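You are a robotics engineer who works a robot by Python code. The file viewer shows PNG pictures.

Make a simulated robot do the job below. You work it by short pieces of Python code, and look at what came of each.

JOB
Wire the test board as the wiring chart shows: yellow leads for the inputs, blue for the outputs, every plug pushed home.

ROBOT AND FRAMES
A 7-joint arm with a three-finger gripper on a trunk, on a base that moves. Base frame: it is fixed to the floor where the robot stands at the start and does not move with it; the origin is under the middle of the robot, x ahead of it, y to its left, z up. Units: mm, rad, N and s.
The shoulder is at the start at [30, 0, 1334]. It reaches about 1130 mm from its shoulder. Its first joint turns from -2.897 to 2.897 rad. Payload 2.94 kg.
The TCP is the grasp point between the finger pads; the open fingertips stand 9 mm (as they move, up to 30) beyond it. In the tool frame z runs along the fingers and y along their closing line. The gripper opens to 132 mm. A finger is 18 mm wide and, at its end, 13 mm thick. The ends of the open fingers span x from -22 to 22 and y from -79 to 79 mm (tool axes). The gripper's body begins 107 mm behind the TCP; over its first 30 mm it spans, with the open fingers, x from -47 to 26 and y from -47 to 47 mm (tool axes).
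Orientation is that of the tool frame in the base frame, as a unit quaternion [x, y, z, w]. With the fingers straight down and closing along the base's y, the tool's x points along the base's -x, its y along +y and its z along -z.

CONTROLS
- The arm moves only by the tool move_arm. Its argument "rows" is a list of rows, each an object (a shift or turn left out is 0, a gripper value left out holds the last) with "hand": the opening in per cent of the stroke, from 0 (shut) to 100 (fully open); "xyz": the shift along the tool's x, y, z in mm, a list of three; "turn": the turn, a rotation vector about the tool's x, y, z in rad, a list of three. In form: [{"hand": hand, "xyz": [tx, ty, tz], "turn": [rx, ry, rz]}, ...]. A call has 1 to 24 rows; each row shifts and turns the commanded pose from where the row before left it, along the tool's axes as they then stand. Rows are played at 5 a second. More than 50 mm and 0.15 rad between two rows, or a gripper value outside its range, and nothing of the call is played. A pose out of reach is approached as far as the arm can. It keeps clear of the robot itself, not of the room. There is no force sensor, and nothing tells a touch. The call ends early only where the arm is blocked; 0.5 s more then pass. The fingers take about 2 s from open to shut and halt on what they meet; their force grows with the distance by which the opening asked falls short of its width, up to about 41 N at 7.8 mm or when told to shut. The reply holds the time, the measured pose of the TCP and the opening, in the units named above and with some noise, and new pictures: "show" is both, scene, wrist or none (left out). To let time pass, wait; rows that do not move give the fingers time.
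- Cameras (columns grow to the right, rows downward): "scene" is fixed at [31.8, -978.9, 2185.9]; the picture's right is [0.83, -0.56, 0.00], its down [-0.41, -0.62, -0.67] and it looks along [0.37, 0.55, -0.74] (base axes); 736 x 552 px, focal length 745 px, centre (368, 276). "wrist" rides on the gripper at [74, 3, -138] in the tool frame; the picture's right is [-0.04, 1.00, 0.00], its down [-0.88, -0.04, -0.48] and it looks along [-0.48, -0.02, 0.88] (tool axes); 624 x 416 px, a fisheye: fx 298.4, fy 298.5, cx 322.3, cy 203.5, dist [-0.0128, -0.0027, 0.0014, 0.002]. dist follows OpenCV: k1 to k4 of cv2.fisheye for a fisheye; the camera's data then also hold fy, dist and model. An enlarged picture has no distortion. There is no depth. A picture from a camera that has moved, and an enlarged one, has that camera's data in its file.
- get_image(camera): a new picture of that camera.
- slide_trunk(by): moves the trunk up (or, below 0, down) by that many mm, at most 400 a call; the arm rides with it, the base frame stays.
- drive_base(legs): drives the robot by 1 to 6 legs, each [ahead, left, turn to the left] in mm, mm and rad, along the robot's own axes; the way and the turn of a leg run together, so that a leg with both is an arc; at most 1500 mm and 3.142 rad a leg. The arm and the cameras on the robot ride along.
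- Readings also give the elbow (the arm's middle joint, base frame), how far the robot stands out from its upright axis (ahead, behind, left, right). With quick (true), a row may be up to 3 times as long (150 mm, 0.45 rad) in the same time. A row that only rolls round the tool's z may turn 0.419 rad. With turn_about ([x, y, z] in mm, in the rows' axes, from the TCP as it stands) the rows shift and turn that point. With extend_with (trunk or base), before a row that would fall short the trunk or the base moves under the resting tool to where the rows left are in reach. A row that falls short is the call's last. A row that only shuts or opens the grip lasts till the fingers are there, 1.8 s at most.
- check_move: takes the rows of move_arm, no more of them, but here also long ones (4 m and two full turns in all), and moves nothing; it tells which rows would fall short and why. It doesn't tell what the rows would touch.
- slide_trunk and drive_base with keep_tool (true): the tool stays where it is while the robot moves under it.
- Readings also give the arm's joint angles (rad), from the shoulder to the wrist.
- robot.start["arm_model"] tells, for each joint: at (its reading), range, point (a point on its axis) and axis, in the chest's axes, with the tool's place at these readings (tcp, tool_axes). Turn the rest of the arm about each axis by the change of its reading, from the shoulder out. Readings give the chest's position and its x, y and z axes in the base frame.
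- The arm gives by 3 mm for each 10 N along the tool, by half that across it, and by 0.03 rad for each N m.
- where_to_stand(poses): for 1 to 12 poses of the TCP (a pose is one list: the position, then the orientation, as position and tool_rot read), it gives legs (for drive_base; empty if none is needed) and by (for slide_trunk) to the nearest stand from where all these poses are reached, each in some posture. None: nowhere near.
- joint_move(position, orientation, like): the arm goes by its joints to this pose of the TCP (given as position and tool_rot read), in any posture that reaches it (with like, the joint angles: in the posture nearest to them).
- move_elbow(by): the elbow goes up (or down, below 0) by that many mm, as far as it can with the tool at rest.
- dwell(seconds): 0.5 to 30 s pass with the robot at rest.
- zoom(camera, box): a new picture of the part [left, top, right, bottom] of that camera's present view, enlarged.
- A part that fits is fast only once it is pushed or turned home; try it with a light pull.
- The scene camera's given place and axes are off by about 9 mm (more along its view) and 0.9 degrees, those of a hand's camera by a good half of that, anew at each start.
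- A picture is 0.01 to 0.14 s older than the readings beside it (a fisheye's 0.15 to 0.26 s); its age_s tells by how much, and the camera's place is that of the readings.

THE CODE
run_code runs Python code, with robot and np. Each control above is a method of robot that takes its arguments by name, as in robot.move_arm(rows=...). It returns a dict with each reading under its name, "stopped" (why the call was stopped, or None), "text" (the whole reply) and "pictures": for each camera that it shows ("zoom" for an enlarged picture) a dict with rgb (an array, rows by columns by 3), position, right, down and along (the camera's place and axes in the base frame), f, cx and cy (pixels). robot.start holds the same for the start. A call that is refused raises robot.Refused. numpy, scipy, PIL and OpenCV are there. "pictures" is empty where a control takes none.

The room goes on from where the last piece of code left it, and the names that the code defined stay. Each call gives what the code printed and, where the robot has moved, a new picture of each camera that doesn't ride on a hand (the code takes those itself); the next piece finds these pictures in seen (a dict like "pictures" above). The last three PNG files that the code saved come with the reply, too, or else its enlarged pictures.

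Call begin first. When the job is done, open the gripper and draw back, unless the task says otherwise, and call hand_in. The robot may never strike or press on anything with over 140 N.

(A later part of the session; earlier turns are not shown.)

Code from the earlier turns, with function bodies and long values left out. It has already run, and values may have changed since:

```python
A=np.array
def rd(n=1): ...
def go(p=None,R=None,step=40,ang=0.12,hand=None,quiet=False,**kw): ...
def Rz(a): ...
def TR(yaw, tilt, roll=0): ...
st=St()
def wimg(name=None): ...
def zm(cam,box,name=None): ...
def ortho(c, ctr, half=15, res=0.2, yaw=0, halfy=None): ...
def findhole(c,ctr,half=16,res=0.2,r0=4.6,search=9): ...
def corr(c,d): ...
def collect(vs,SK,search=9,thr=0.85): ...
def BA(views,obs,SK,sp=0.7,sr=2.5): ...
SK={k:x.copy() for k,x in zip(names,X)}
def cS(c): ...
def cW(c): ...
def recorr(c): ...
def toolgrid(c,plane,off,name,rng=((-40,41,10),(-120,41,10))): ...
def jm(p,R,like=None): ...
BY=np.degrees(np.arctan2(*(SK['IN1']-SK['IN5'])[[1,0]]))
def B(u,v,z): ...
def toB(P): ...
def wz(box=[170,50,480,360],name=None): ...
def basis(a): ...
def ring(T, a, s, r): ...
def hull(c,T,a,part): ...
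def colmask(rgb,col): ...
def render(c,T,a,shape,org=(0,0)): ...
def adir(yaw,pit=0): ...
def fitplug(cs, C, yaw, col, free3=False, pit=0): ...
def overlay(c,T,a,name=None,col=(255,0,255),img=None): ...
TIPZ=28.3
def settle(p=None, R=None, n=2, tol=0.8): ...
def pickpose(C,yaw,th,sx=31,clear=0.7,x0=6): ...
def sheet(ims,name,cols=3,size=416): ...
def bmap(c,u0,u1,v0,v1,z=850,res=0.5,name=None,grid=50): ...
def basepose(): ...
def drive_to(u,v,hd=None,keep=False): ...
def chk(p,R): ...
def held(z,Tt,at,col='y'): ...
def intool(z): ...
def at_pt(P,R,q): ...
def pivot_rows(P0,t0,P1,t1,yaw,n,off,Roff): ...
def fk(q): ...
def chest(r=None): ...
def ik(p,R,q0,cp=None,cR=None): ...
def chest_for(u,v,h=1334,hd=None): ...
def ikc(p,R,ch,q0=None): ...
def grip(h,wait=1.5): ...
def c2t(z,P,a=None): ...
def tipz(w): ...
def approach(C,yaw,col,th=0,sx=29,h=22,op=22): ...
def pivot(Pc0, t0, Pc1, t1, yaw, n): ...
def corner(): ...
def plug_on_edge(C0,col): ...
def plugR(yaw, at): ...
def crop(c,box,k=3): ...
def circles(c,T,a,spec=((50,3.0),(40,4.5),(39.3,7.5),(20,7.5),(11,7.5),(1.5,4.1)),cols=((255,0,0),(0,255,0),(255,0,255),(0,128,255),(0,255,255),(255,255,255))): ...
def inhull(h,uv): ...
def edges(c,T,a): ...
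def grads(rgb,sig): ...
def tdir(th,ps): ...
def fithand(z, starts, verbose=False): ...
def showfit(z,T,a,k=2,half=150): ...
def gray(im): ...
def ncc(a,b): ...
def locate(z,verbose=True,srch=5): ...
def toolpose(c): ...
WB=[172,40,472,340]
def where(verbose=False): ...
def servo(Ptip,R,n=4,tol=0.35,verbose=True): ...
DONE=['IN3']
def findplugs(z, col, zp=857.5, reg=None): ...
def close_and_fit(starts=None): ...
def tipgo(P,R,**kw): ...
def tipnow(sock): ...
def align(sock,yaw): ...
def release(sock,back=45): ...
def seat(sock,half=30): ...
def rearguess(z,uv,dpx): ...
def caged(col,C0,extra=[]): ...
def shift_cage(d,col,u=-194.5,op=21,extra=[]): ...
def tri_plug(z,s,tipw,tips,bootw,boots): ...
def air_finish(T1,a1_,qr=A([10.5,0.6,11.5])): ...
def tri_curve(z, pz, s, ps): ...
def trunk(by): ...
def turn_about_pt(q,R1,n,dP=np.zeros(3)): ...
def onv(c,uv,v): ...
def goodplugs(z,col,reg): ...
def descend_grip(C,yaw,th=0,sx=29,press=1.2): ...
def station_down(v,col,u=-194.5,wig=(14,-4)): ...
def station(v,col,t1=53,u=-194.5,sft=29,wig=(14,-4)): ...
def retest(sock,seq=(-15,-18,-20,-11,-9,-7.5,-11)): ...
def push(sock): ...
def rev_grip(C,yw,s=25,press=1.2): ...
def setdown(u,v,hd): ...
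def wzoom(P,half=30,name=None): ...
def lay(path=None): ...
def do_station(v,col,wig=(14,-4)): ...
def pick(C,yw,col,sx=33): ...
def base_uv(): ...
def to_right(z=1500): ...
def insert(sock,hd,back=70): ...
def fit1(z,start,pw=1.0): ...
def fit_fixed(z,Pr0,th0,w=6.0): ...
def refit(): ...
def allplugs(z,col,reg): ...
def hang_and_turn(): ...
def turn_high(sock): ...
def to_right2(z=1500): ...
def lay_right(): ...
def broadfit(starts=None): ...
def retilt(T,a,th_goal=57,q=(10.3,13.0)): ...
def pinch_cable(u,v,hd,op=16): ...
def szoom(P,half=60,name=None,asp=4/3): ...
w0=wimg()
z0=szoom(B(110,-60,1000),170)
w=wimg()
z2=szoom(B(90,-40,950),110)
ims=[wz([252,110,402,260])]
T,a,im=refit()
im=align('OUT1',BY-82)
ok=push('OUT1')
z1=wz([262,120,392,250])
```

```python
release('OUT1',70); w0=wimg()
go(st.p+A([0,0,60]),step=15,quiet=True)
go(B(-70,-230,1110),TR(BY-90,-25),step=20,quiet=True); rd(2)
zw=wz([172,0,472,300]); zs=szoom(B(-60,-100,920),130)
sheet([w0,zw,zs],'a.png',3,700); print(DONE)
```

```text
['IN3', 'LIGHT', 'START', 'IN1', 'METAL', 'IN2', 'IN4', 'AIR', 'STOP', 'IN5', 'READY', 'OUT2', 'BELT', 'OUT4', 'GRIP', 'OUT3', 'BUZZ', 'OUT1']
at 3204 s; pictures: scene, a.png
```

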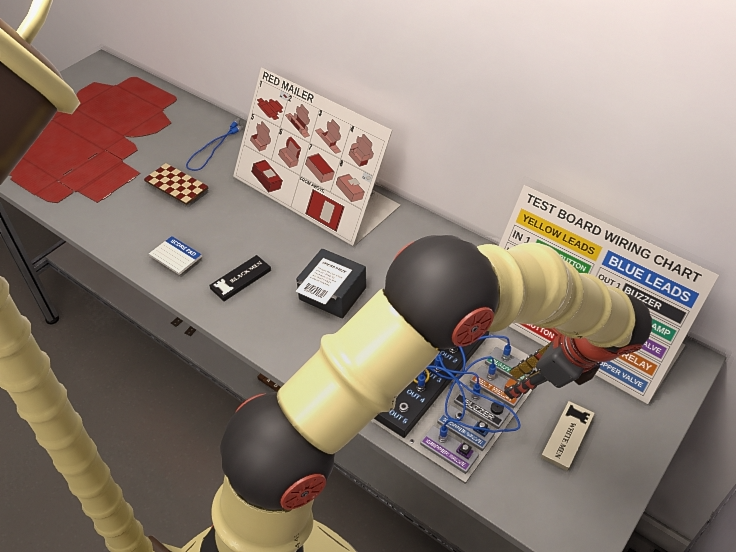

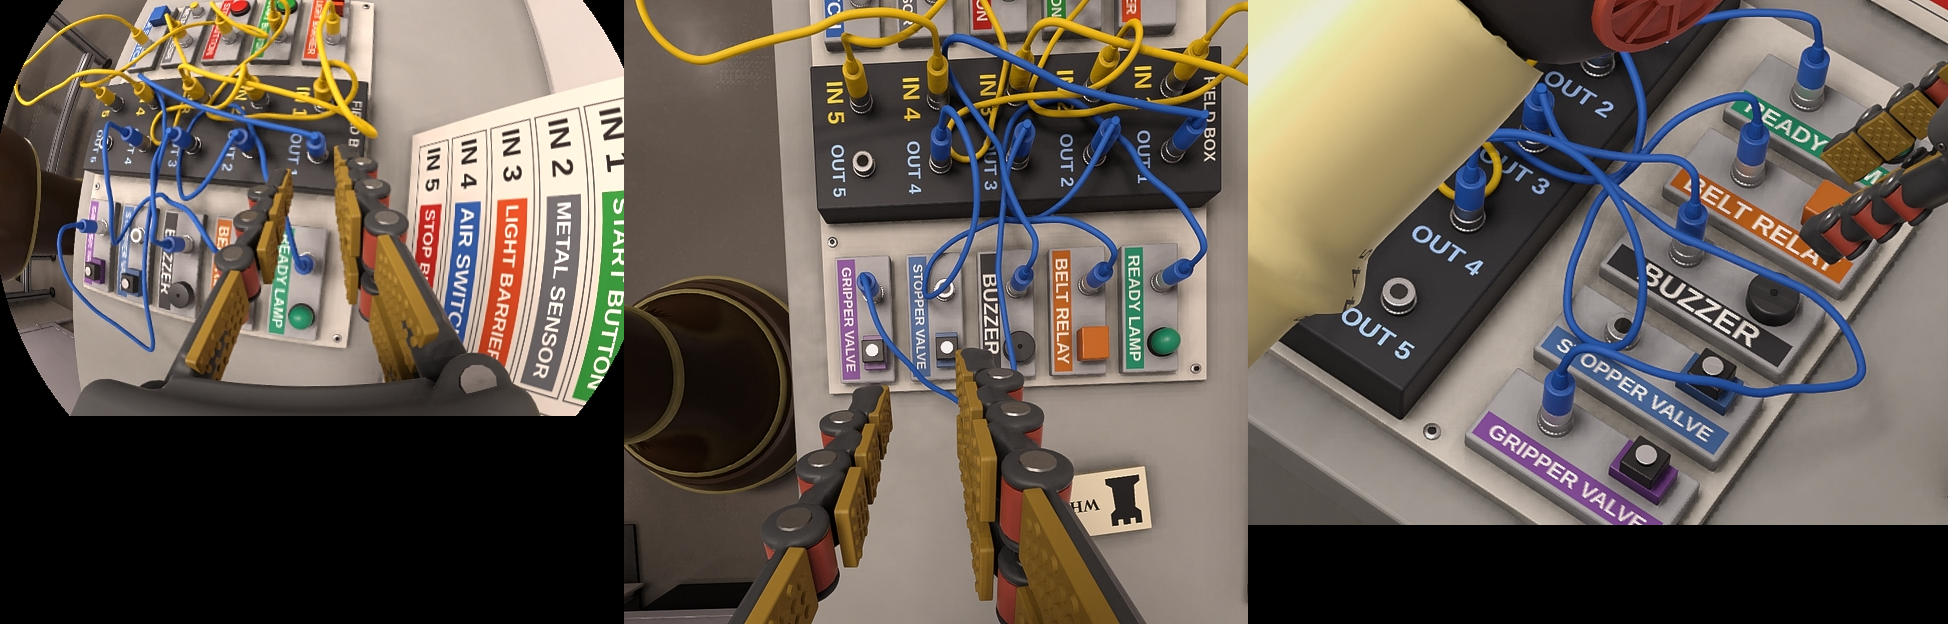

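```python
zw=wz([290,90,380,180]); zs=szoom(B(-55,-110,915),50)
sheet([zw,zs],'a.png',2,736)
```

```text
at 3204 s; pictures: a.png
```

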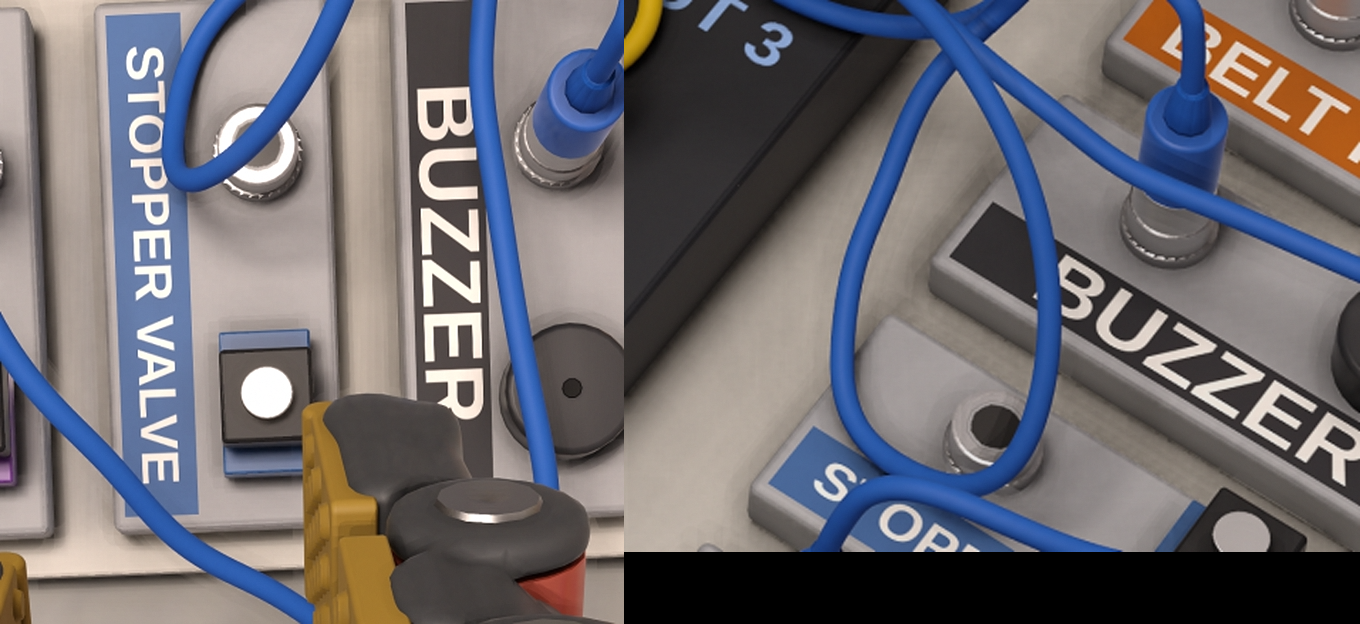

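```python
ps=[(x-624,y) for x,y in [(915,5),(965,60),(1005,130),(1035,210),(1047,300),(1043,380),(1025,440),(995,477),(950,485),(900,470),(862,435),(843,380),(845,300),(870,215),(910,120),(950,60)]]
tri_curve(zw,[(335,10),(310,60),(280,108),(245,148),(215,172),(190,178),(175,150),(180,100),(198,50),(225,10)],zs,ps)
```

```text
(335, 10) [[-46.0, -110.0, 933.0], [-40.0, -76.0, 828.0]]
(310, 60) [[-50.0, -116.0, 925.0], [-46.0, -86.0, 825.0]]
(280, 108) [[-55.0, -122.0, 917.0], [-53.0, -99.0, 837.0], [-53.0, -99.0, 836.0]]
(245, 148) [[-62.0, -126.0, 908.0], [-61.0, -113.0, 857.0]]
(215, 172) [[-67.0, -128.0, 898.0], [-68.0, -122.0, 877.0]]
(190, 178) [[-72.0, -130.0, 902.0]]
(175, 150) [[-74.0, -132.0, 929.0], [-75.0, -119.0, 882.0]]
(180, 100) [[-72.0, -129.0, 950.0], [-74.0, -107.0, 873.0]]
(198, 50) [[-69.0, -125.0, 959.0], [-70.0, -96.0, 870.0]]
(225, 10) [[-64.0, -120.0, 963.0], [-64.0, -89.0, 871.0]]
at 3204 s; pictures: none, as the robot has not moved
```

```python
grip(15,1.0)
R=TR(BY+35,0)
go(B(-60,-200,1090),TR(BY-20,-10),step=20,quiet=True)
go(B(-58,-123,1030),R,step=15,quiet=True)
settle(B(-58,-123,960),R,n=1); z0=wz([232,90,422,280])
settle(B(-58,-123,930),R,n=1); print(st.last['opening'],st.last['joint angles'])
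zw=wz([232,90,422,280]); zs=szoom(B(-55,-110,925),60)
sheet([z0,zw,zs],'a.png',3,640)
```

```text
20.0 [-0.03, 0.41, 0.707, 1.511, -0.003, 0.508, -0.581]
at 3219 s; pictures: scene, a.png
```

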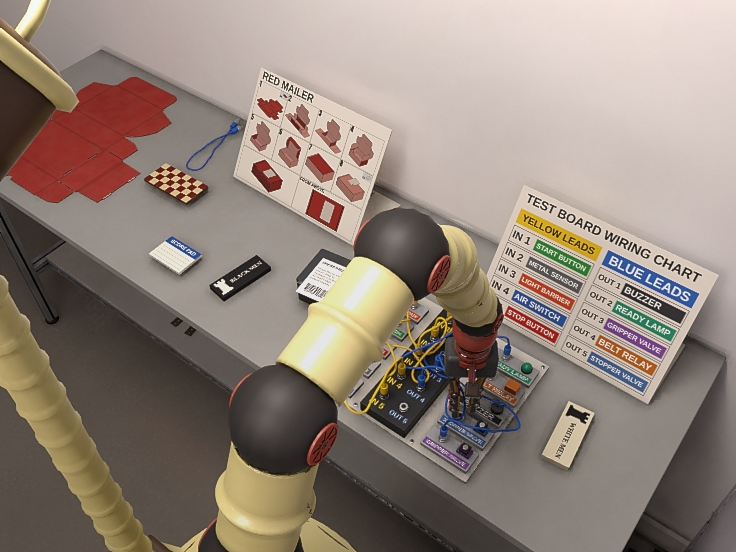

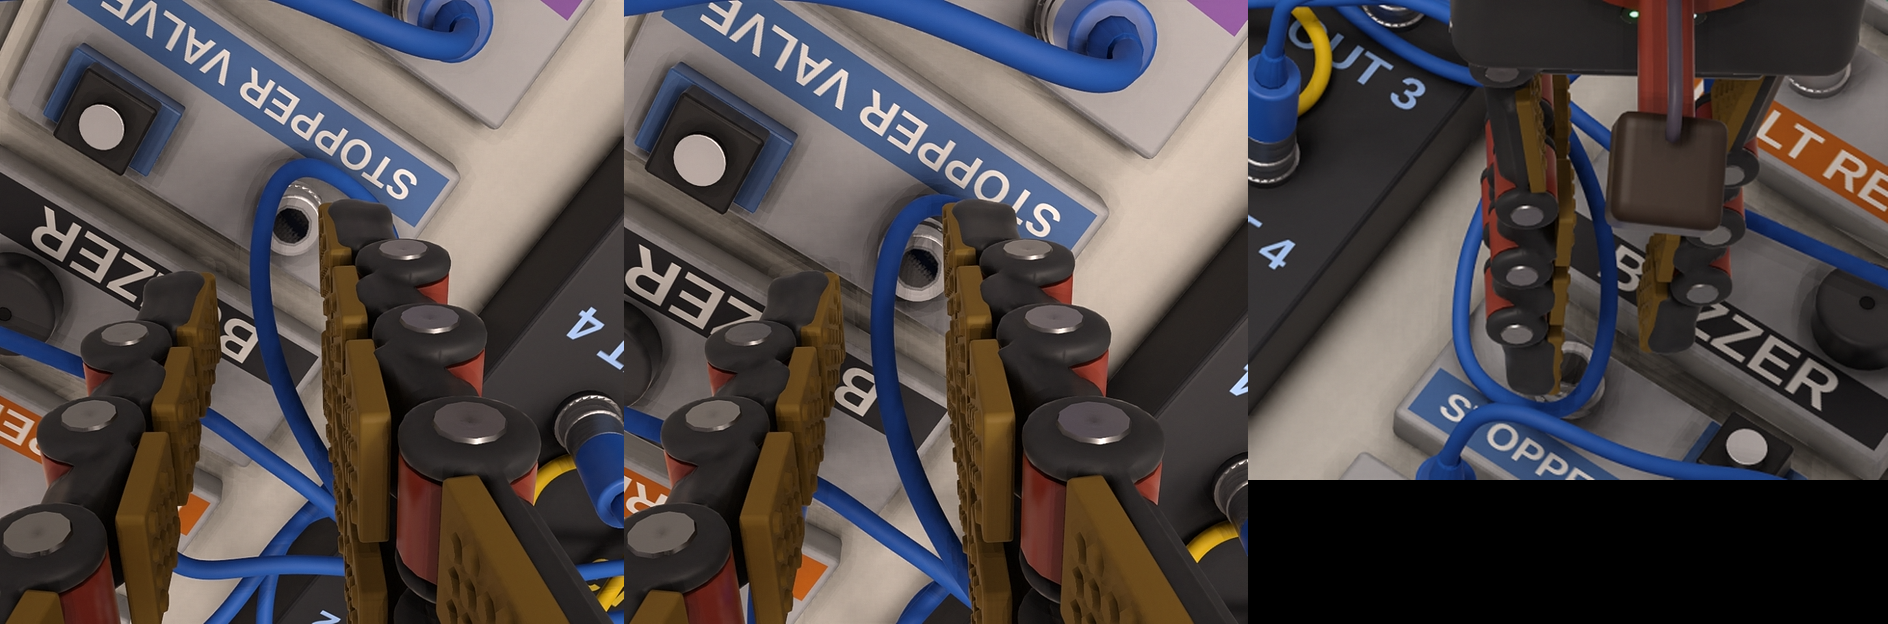

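```python
print(grip(0,2.0))
go(B(-72,-95,935),TR(BY+25,0),step=6,quiet=True)
go(B(-100,-68,935),TR(BY+5,0),step=6,quiet=True); rd(1); z0=wz(WB)
go(B(-130,-64,933),TR(BY-10,0),step=6,quiet=True); print(rd(1)[2])
zw=wz(WB); zs=szoom(B(-80,-80,915),80)
sheet([z0,zw,zs],'a.png',3,640)
```

```text
2.4
2.4
at 3228 s; pictures: scene, a.png
```

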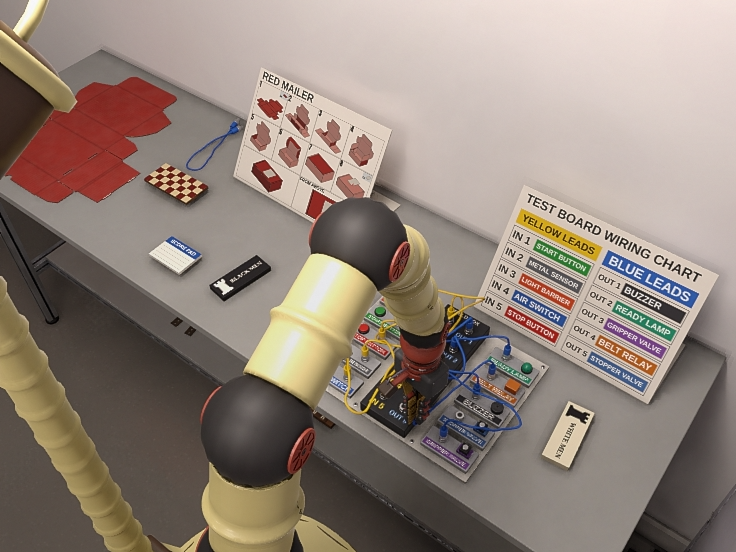

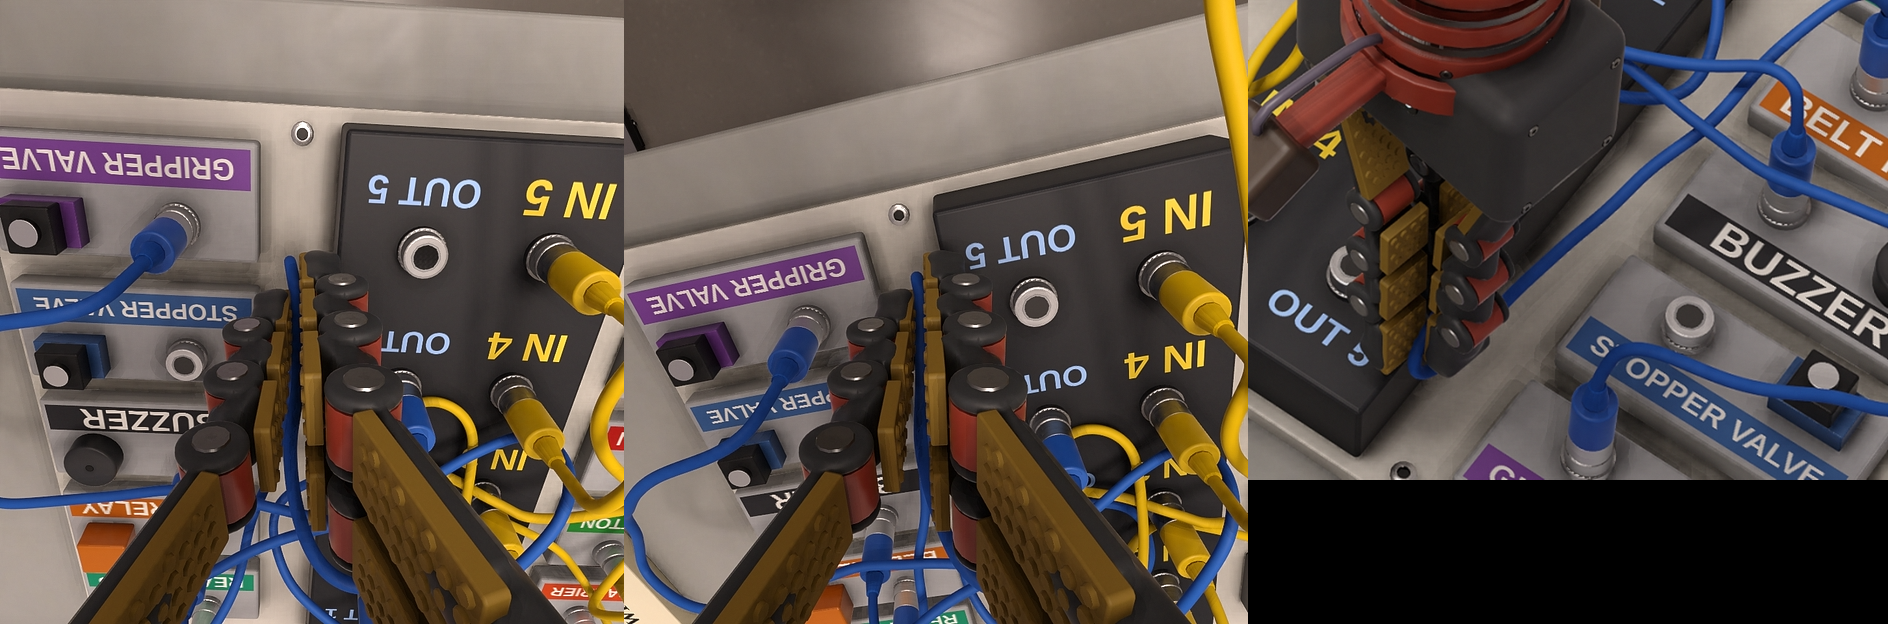

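```python
go(st.p-A([0,0,8]),step=4,quiet=True); robot.dwell(seconds=1.5)
grip(12,1.5)
go(st.p+A([0,0,90]),step=10,quiet=True)
go(B(-80,-200,1110),TR(BY-80,-20),step=20,quiet=True); rd(2)
zw=wz([172,0,472,300]); zs=szoom(B(-70,-90,920),110)
sheet([zw,zs],'a.png',2,736)
```

```text
at 3239 s; pictures: scene, a.png
```

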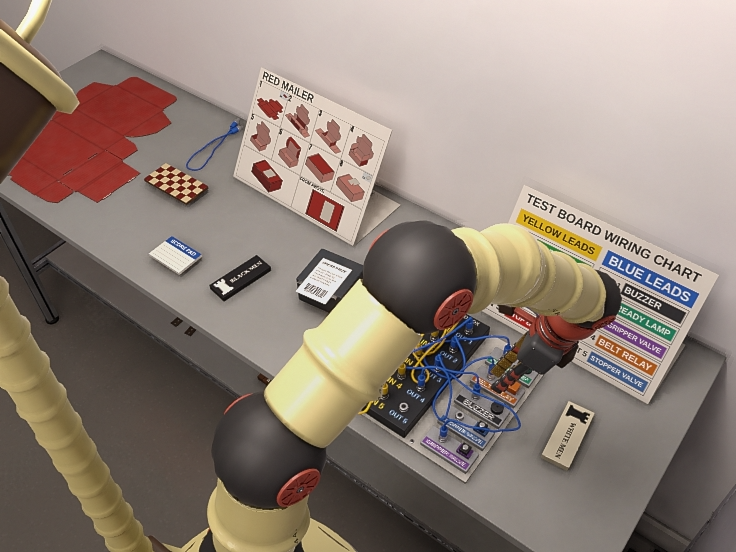

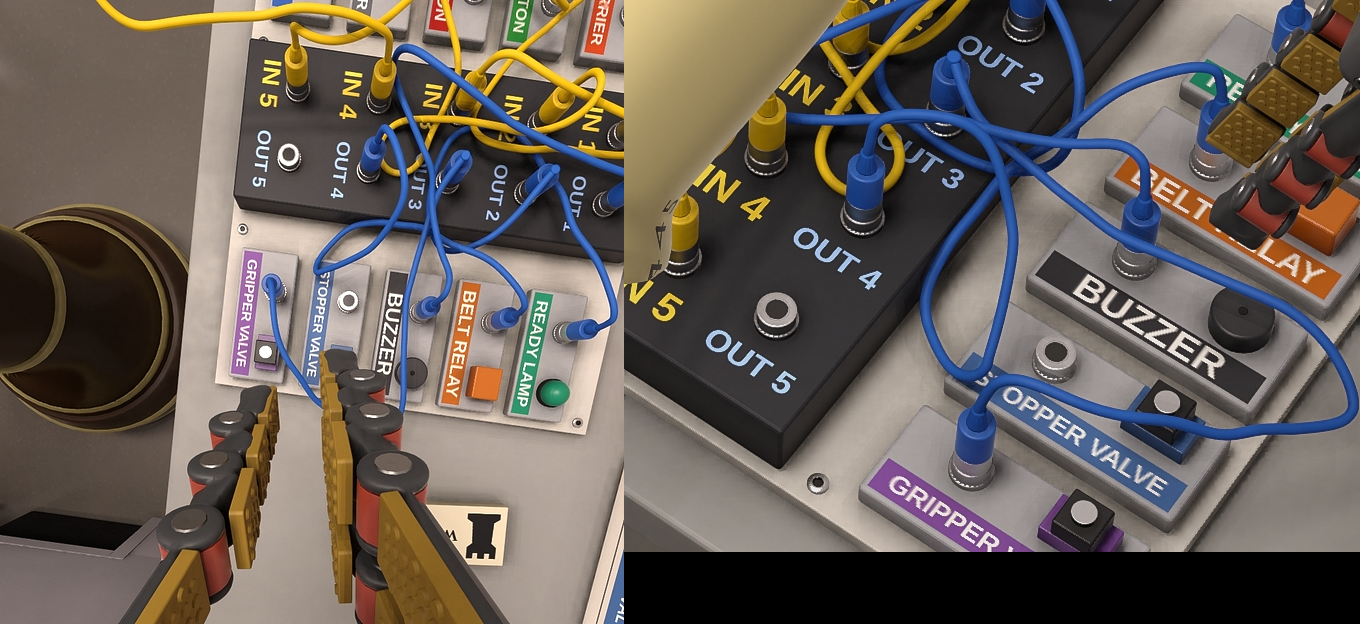

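```python
go(B(-100,-170,1220),TR(BY-30,0),step=25,quiet=True)
go(B(-80,-110,1240),TR(BY,0),step=25,quiet=True)
drive_to(-640,880,BY)
drive_to(-560,890,BY)
print(base_uv(),toB(st.p),st.stopped)
go(B(200,930,1060),TR(BY,10),step=25,quiet=True); rd(2); print(st.last['joint angles'])
w=wimg(); z=wz(WB)
m=bmap(w,40,420,740,1120,855,0.6); zs=szoom(B(280,900,857),110)
sheet([w,z,m,zs],'a.png',2,700)
```

```text
base [-648.52  872.      0.  ] 0.335 tool [ -89.93  904.24 1238.4 ] moved [-329.82  959.17   -1.6 ] [-0.052, 0.033, 0.442, 1.616, -0.002, 1.051, 0.047]
base [-560.43  884.61    0.  ] 0.333 tool [  -2.06  921.57 1238.95] moved [77.9  44.2   0.55] [-0.051, 0.033, 0.442, 1.618, -0.002, 1.051, 0.047]
[-560.43  884.61] [  -2.06  921.57 1238.95] False
[-0.047, 0.541, 0.473, 1.222, -0.012, 0.724, 0.066]
at 3256 s; pictures: scene, a.png
```

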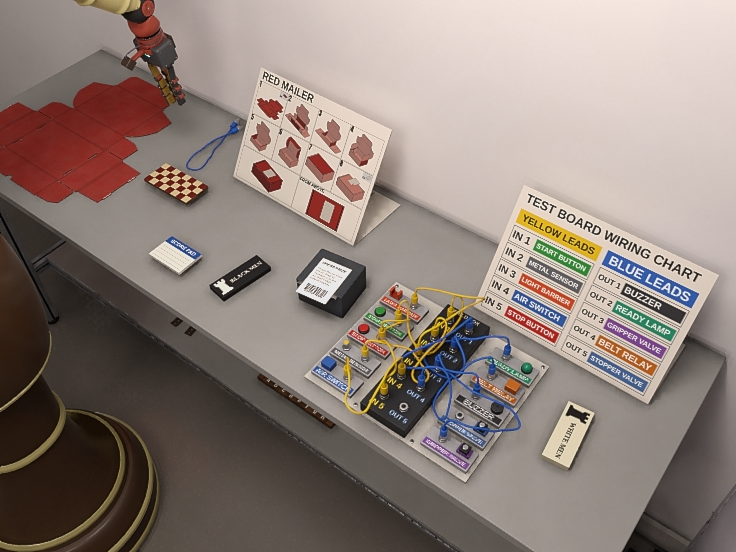

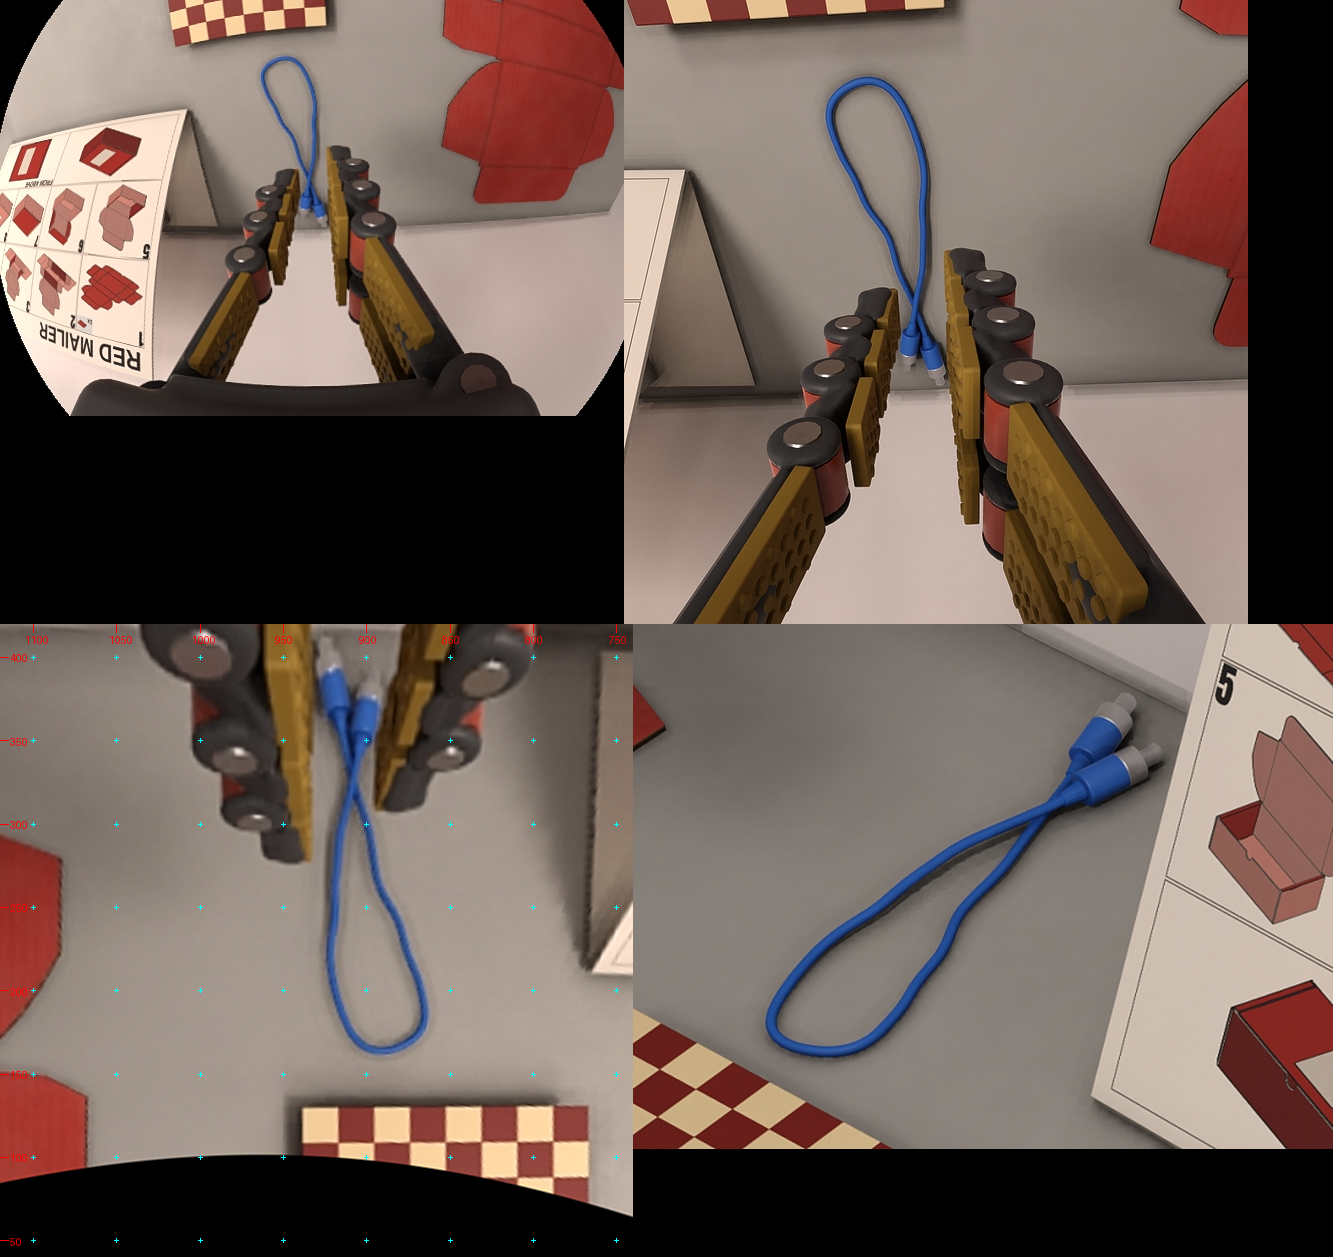

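```python
go(B(235,920,960),TR(BY-3,0),step=20,quiet=True)
p,R=pinch_cable(243,920.5,-3,op=13); print(st.last['joint angles'])
z=wz(WB); sheet([z],'a.png',1,700)
```

```text
[-0.03, 1.019, 0.367, 0.86, 0.002, 0.885, 0.098]
at 3262 s; pictures: scene, a.png
```

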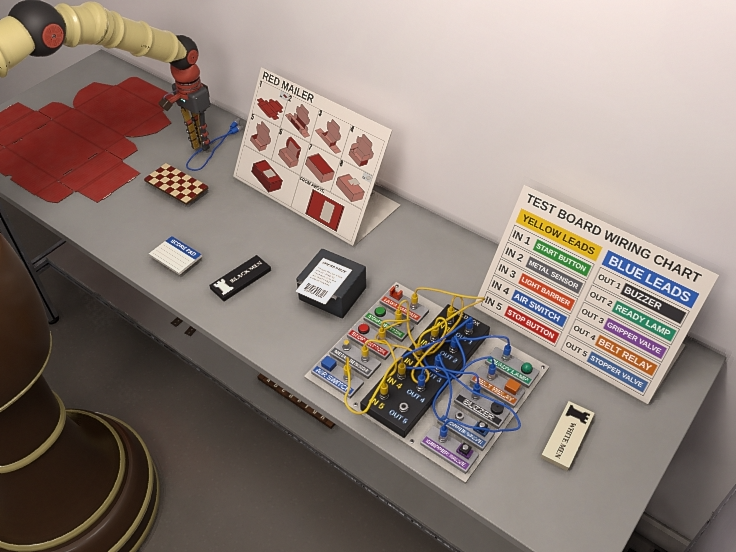

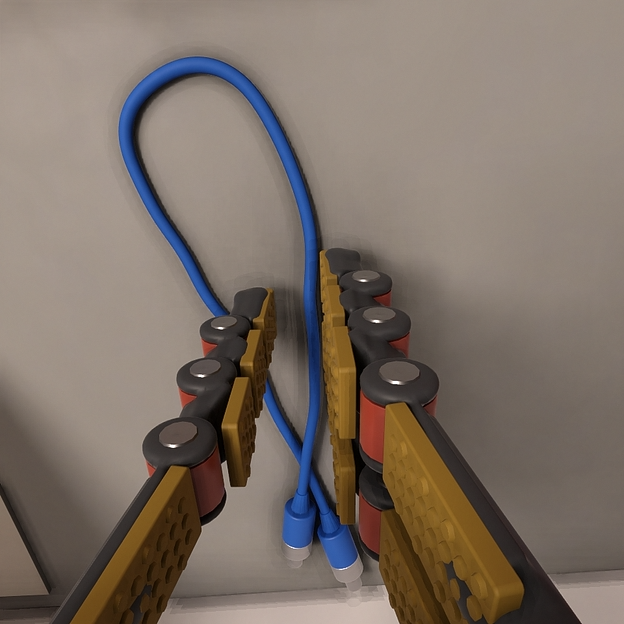

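```python
go(st.p+Rz(BY)@A([0,3.5,0]),quiet=True)
go(st.p-A([0,0,9]),step=5,quiet=True); e=rd(1)[0][2]-(850+TIPZ+0.6); go(st.p-A([0,0,e]),step=3,quiet=True); print(toB(rd(1)[0]))
print(grip(0,2.0))
go(B(225,930,930),TR(BY,0),step=8,quiet=True)
z0=wz(WB)
go(B(200,955,935),TR(BY+40,0),step=8,ang=0.07,quiet=True); print(rd(2)[2])
w=wimg(); zs=szoom(B(250,950,857),130); sheet([z0,w,zs],'a.png',3,640)
```

```text
[243.98 923.6  879.1 ]
2.9
3.2
at 3275 s; pictures: scene, a.png
```

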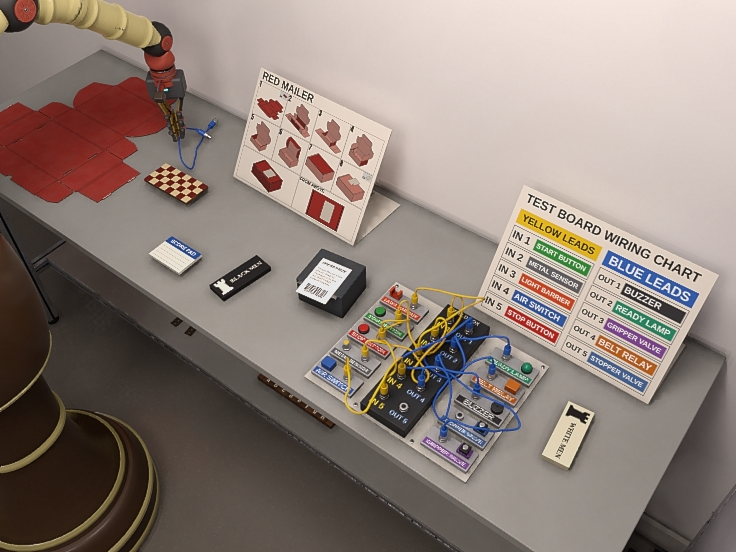

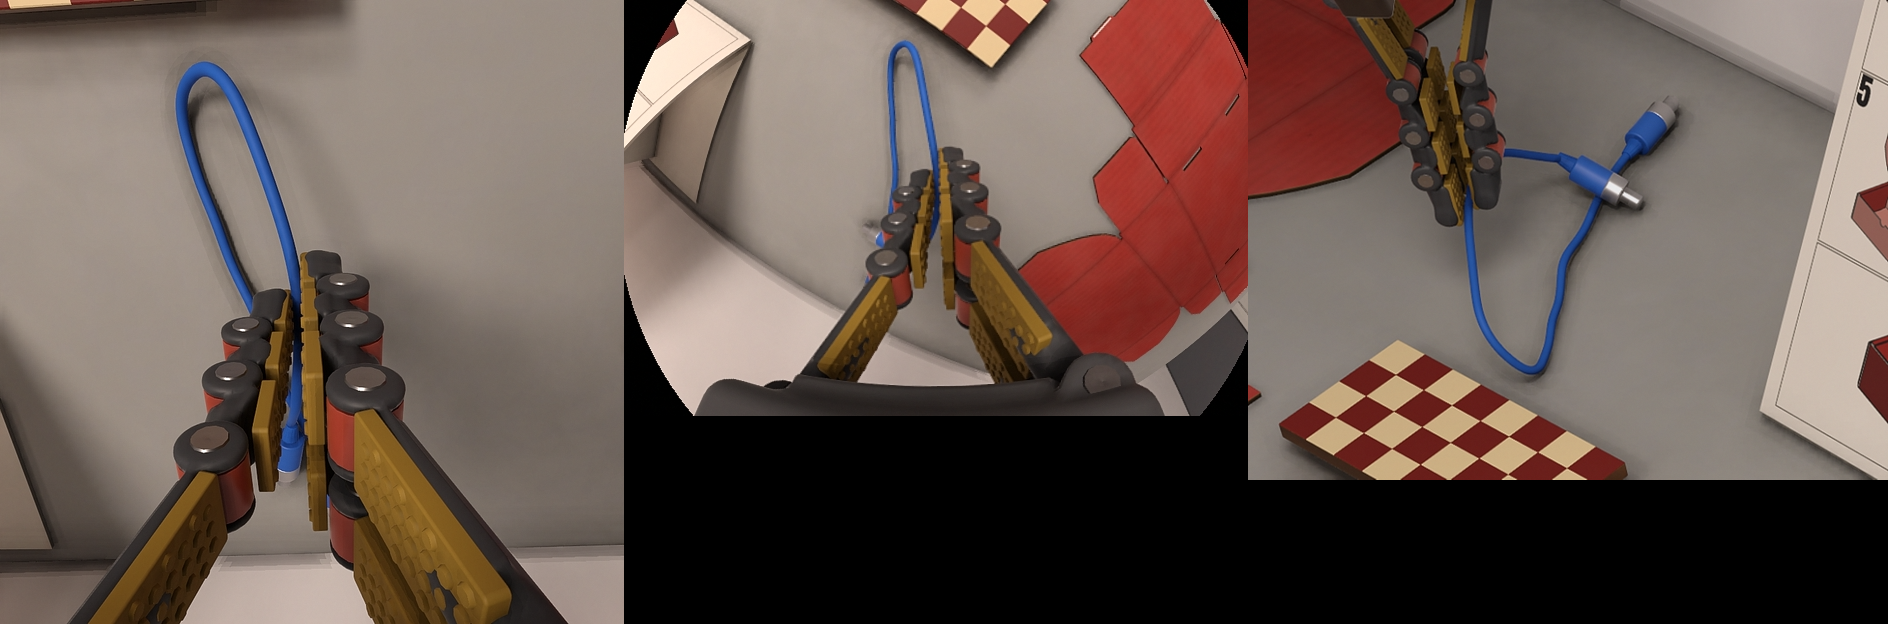

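```python
go(B(205,945,1050),TR(BY+40,0),step=10,quiet=True)
z0=szoom(B(230,940,950),170)
go(B(190,930,1320),TR(BY+60,0),step=12,quiet=True); robot.dwell(seconds=2); print(rd(2)[2],st.last['joint angles'])
w=wimg(); zs=szoom(B(190,930,1050),260); sheet([z0,w,zs],'a.png',3,640)
```

```text
3.2 [-0.047, 0.55, 0.18, 0.97, 0.0, 1.433, -0.988]
at 3290 s; pictures: scene, a.png
```

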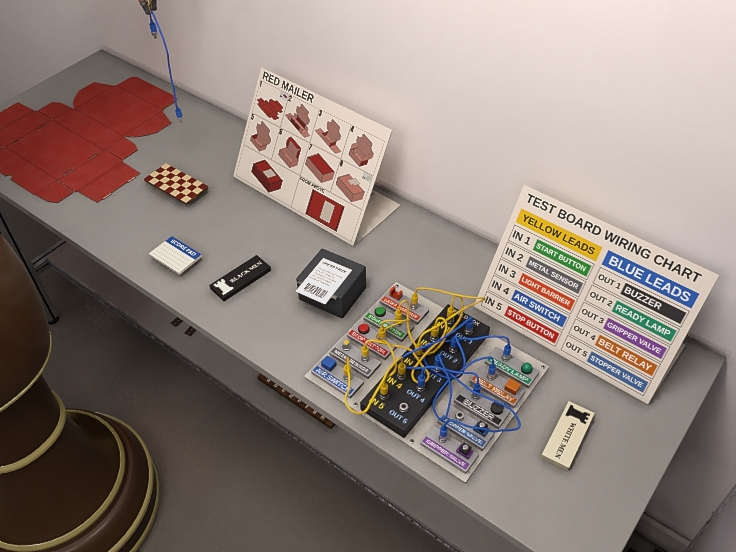

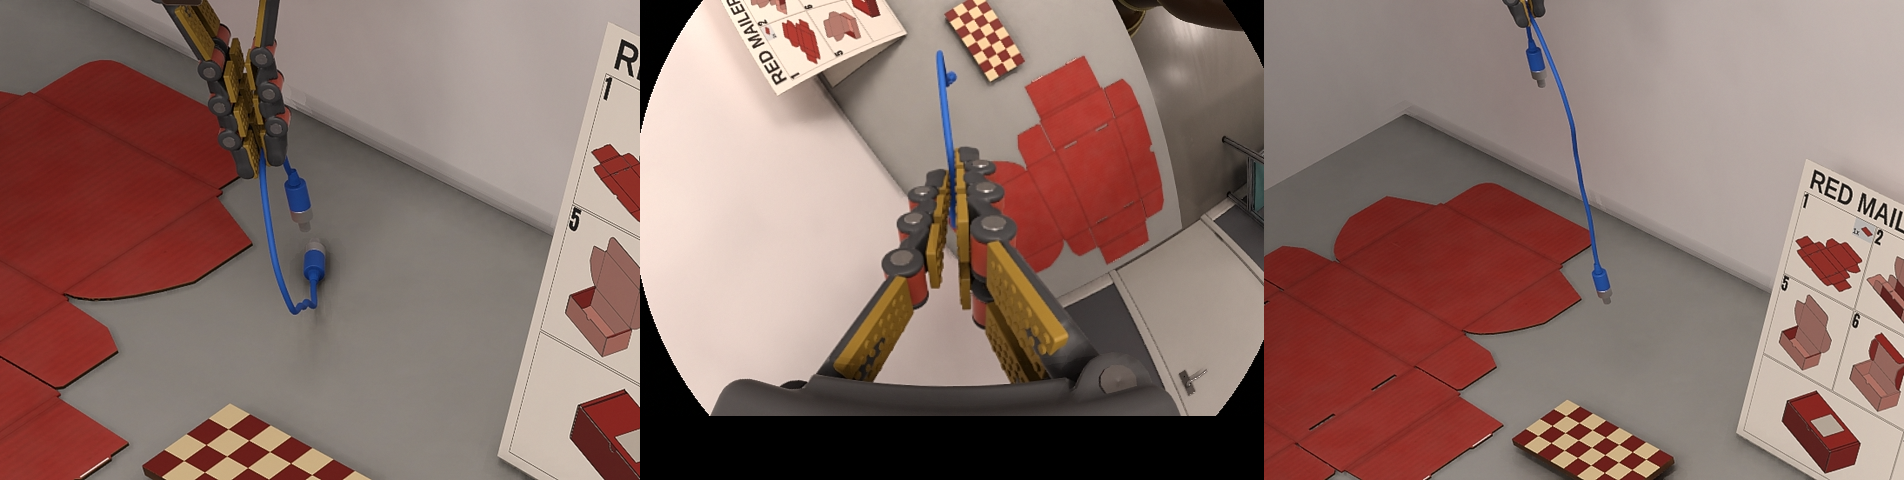

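```python
go(B(90,950,1330),TR(BY+90,0),step=12,quiet=True)
drive_to(-645,885,BY)
go(B(0,960,1270),TR(BY+90,0),step=8,quiet=True); robot.dwell(seconds=5); print(rd(2)[2])
w=wimg(); zs=szoom(B(-30,900,1000),230); sheet([w,zs],'a.png',2,700)
```

```text
base [-642.93  887.53    0.  ] 0.328 tool [   6.04  951.44 1330.35] moved [-80.12 -25.16   0.35] [-0.087, 0.257, 0.279, 1.283, 0.003, 1.316, -1.47]
3.2
at 3313 s; pictures: scene, a.png
```

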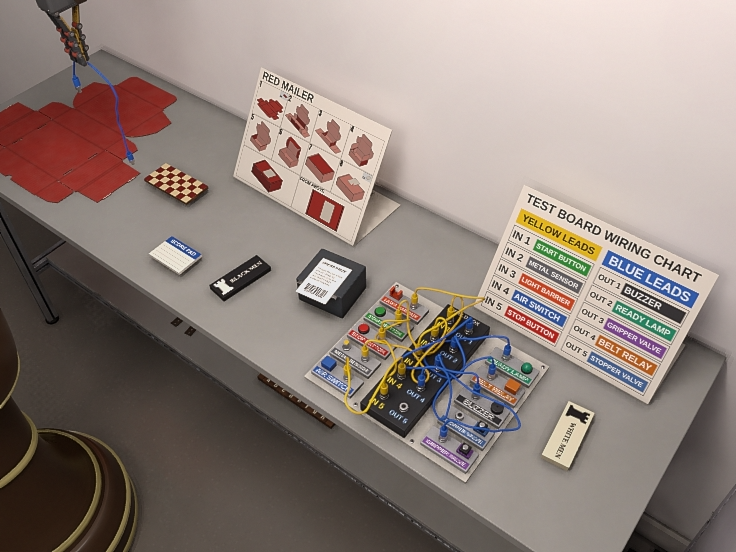

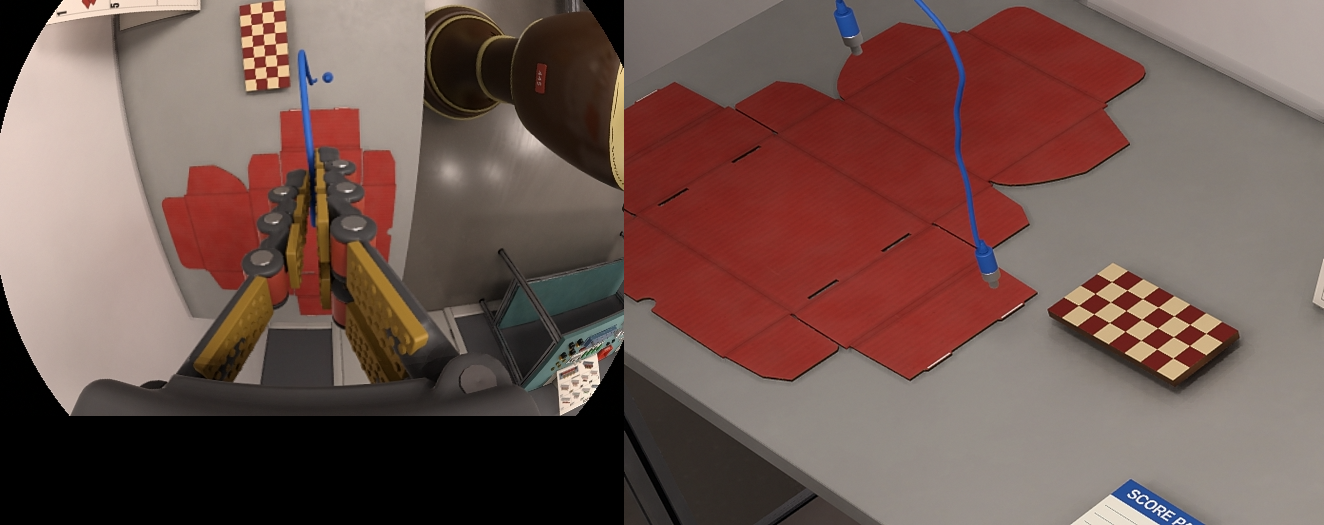

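```python
for u,v,z in [(5,965,1205),(5,955,1170),(0,905,1115),(-20,850,1050),(-70,850,1010),(-112,885,990)]:
    go(B(u,v,z),step=10,quiet=True)
z0=szoom(B(-60,870,900),150)
for u,v,z in [(-120,872,950),(-125,840,908),(-125,822,884)]:
    go(B(u,v,z),step=8,quiet=True)
print(rd(1)[2],st.last['joint angles'])
w=wimg(); zs=szoom(B(-60,870,870),150); sheet([z0,w,zs],'a.png',3,640)
```

```text
2.9 [0.15, 0.405, 0.775, 1.614, 0.009, 0.344, -1.721]
at 3338 s; pictures: scene, a.png
```

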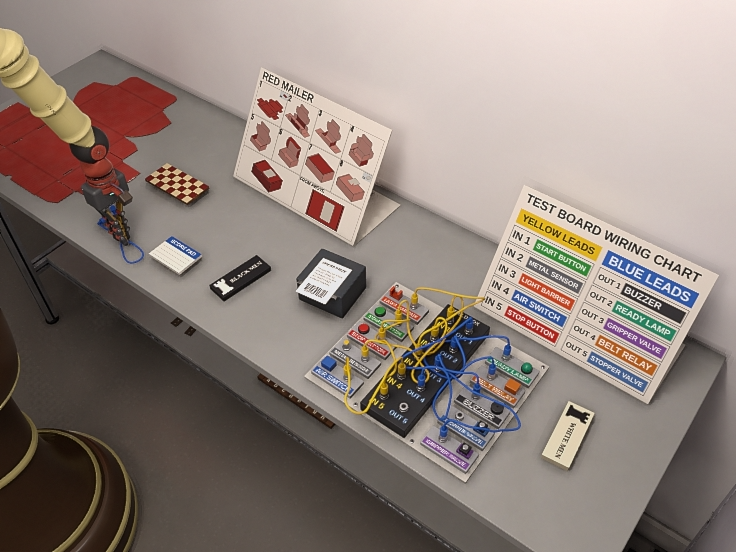

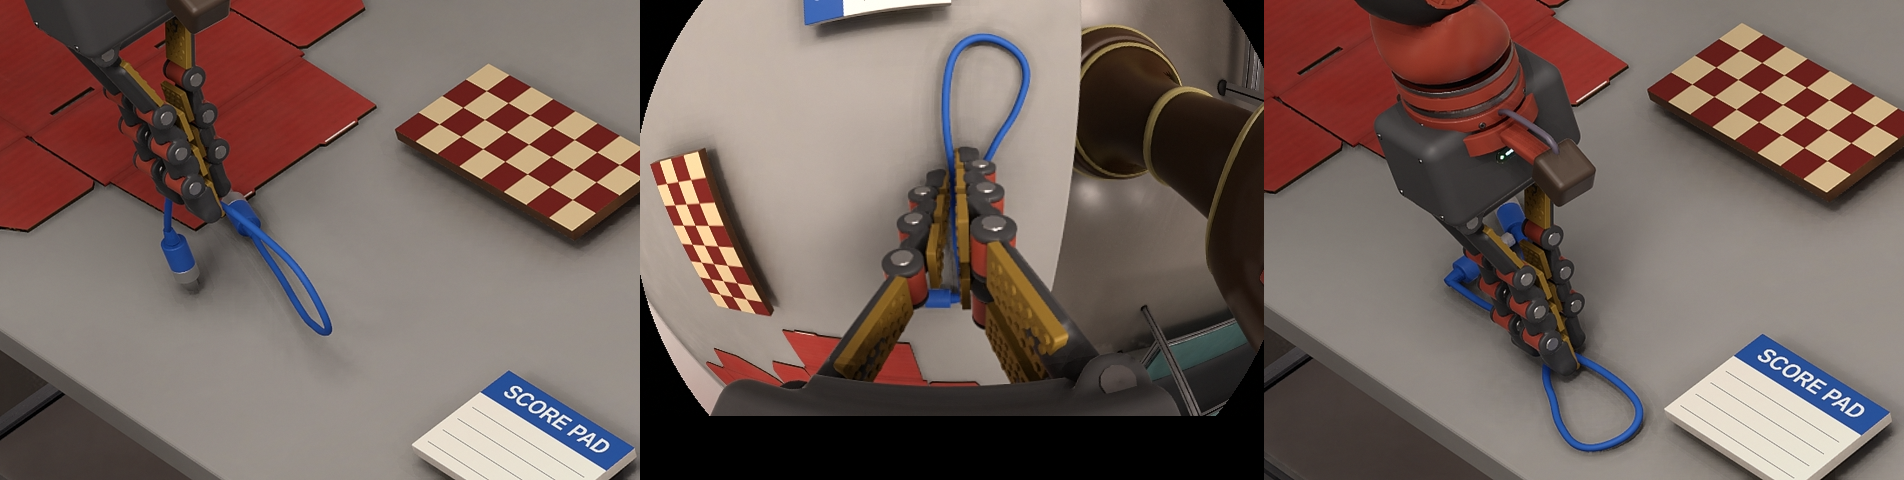

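```python
grip(14,1.5); go(st.p+A([0,0,60]),step=12,quiet=True); grip(22,0.8)
go(B(-90,915,1030),TR(BY+70,0),step=20,quiet=True); rd(2)
z=wz(WB); w=wimg()
P=allplugs(z,'b',(-170,0,860,990))
m=bmap(z,-190,10,790,1010,857.5,0.35,grid=20)
sheet([z,m],'a.png',2,700)
```

```text
plug [-69.57 926.84 857.5 ] yaw(B) 65.3 -398
plug [-108.68  917.68  857.5 ] yaw(B) 0.3 -389
at 3346 s; pictures: scene, a.png
```

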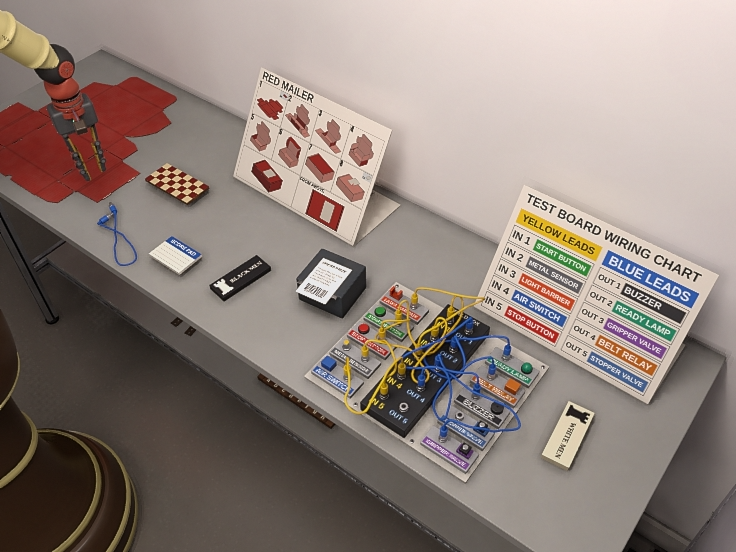

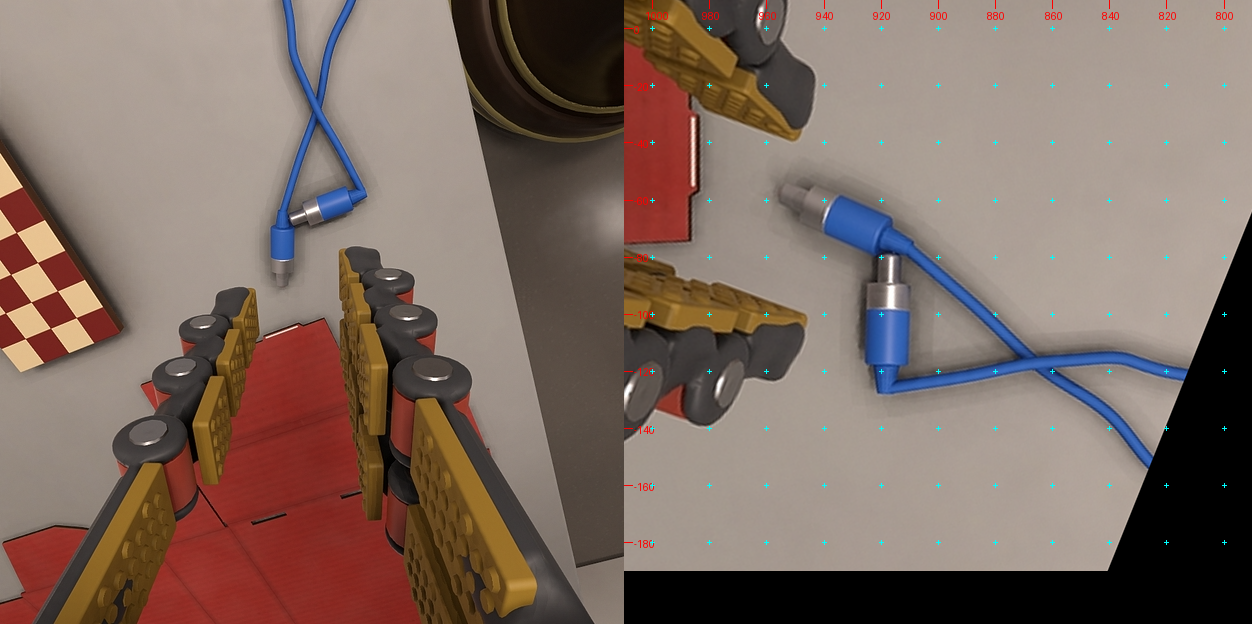

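```python
ok,im=pick(P[1][0],P[1][1],'b',sx=30); print(ok, st.last['joint angles'])
z=wz(WB)
sheet([im,z],'a.png',2,600)
```

```text
refit [-108.2  917.5  857.5] -1.1 shift [ 0.51 -0.02  0.  ] -368 q [-0.047, 0.401, 0.742, 1.595, -0.01, 0.401, 0.063]
grip err [ 0.94 -1.06  0.8 ] [ 1.14  0.04 -0.3 ] opening 14.5 lifted 14.5
True [-0.044, 0.431, 0.75, 1.576, 0.002, 0.379, 0.07]
at 3365 s; pictures: scene, a.png
```

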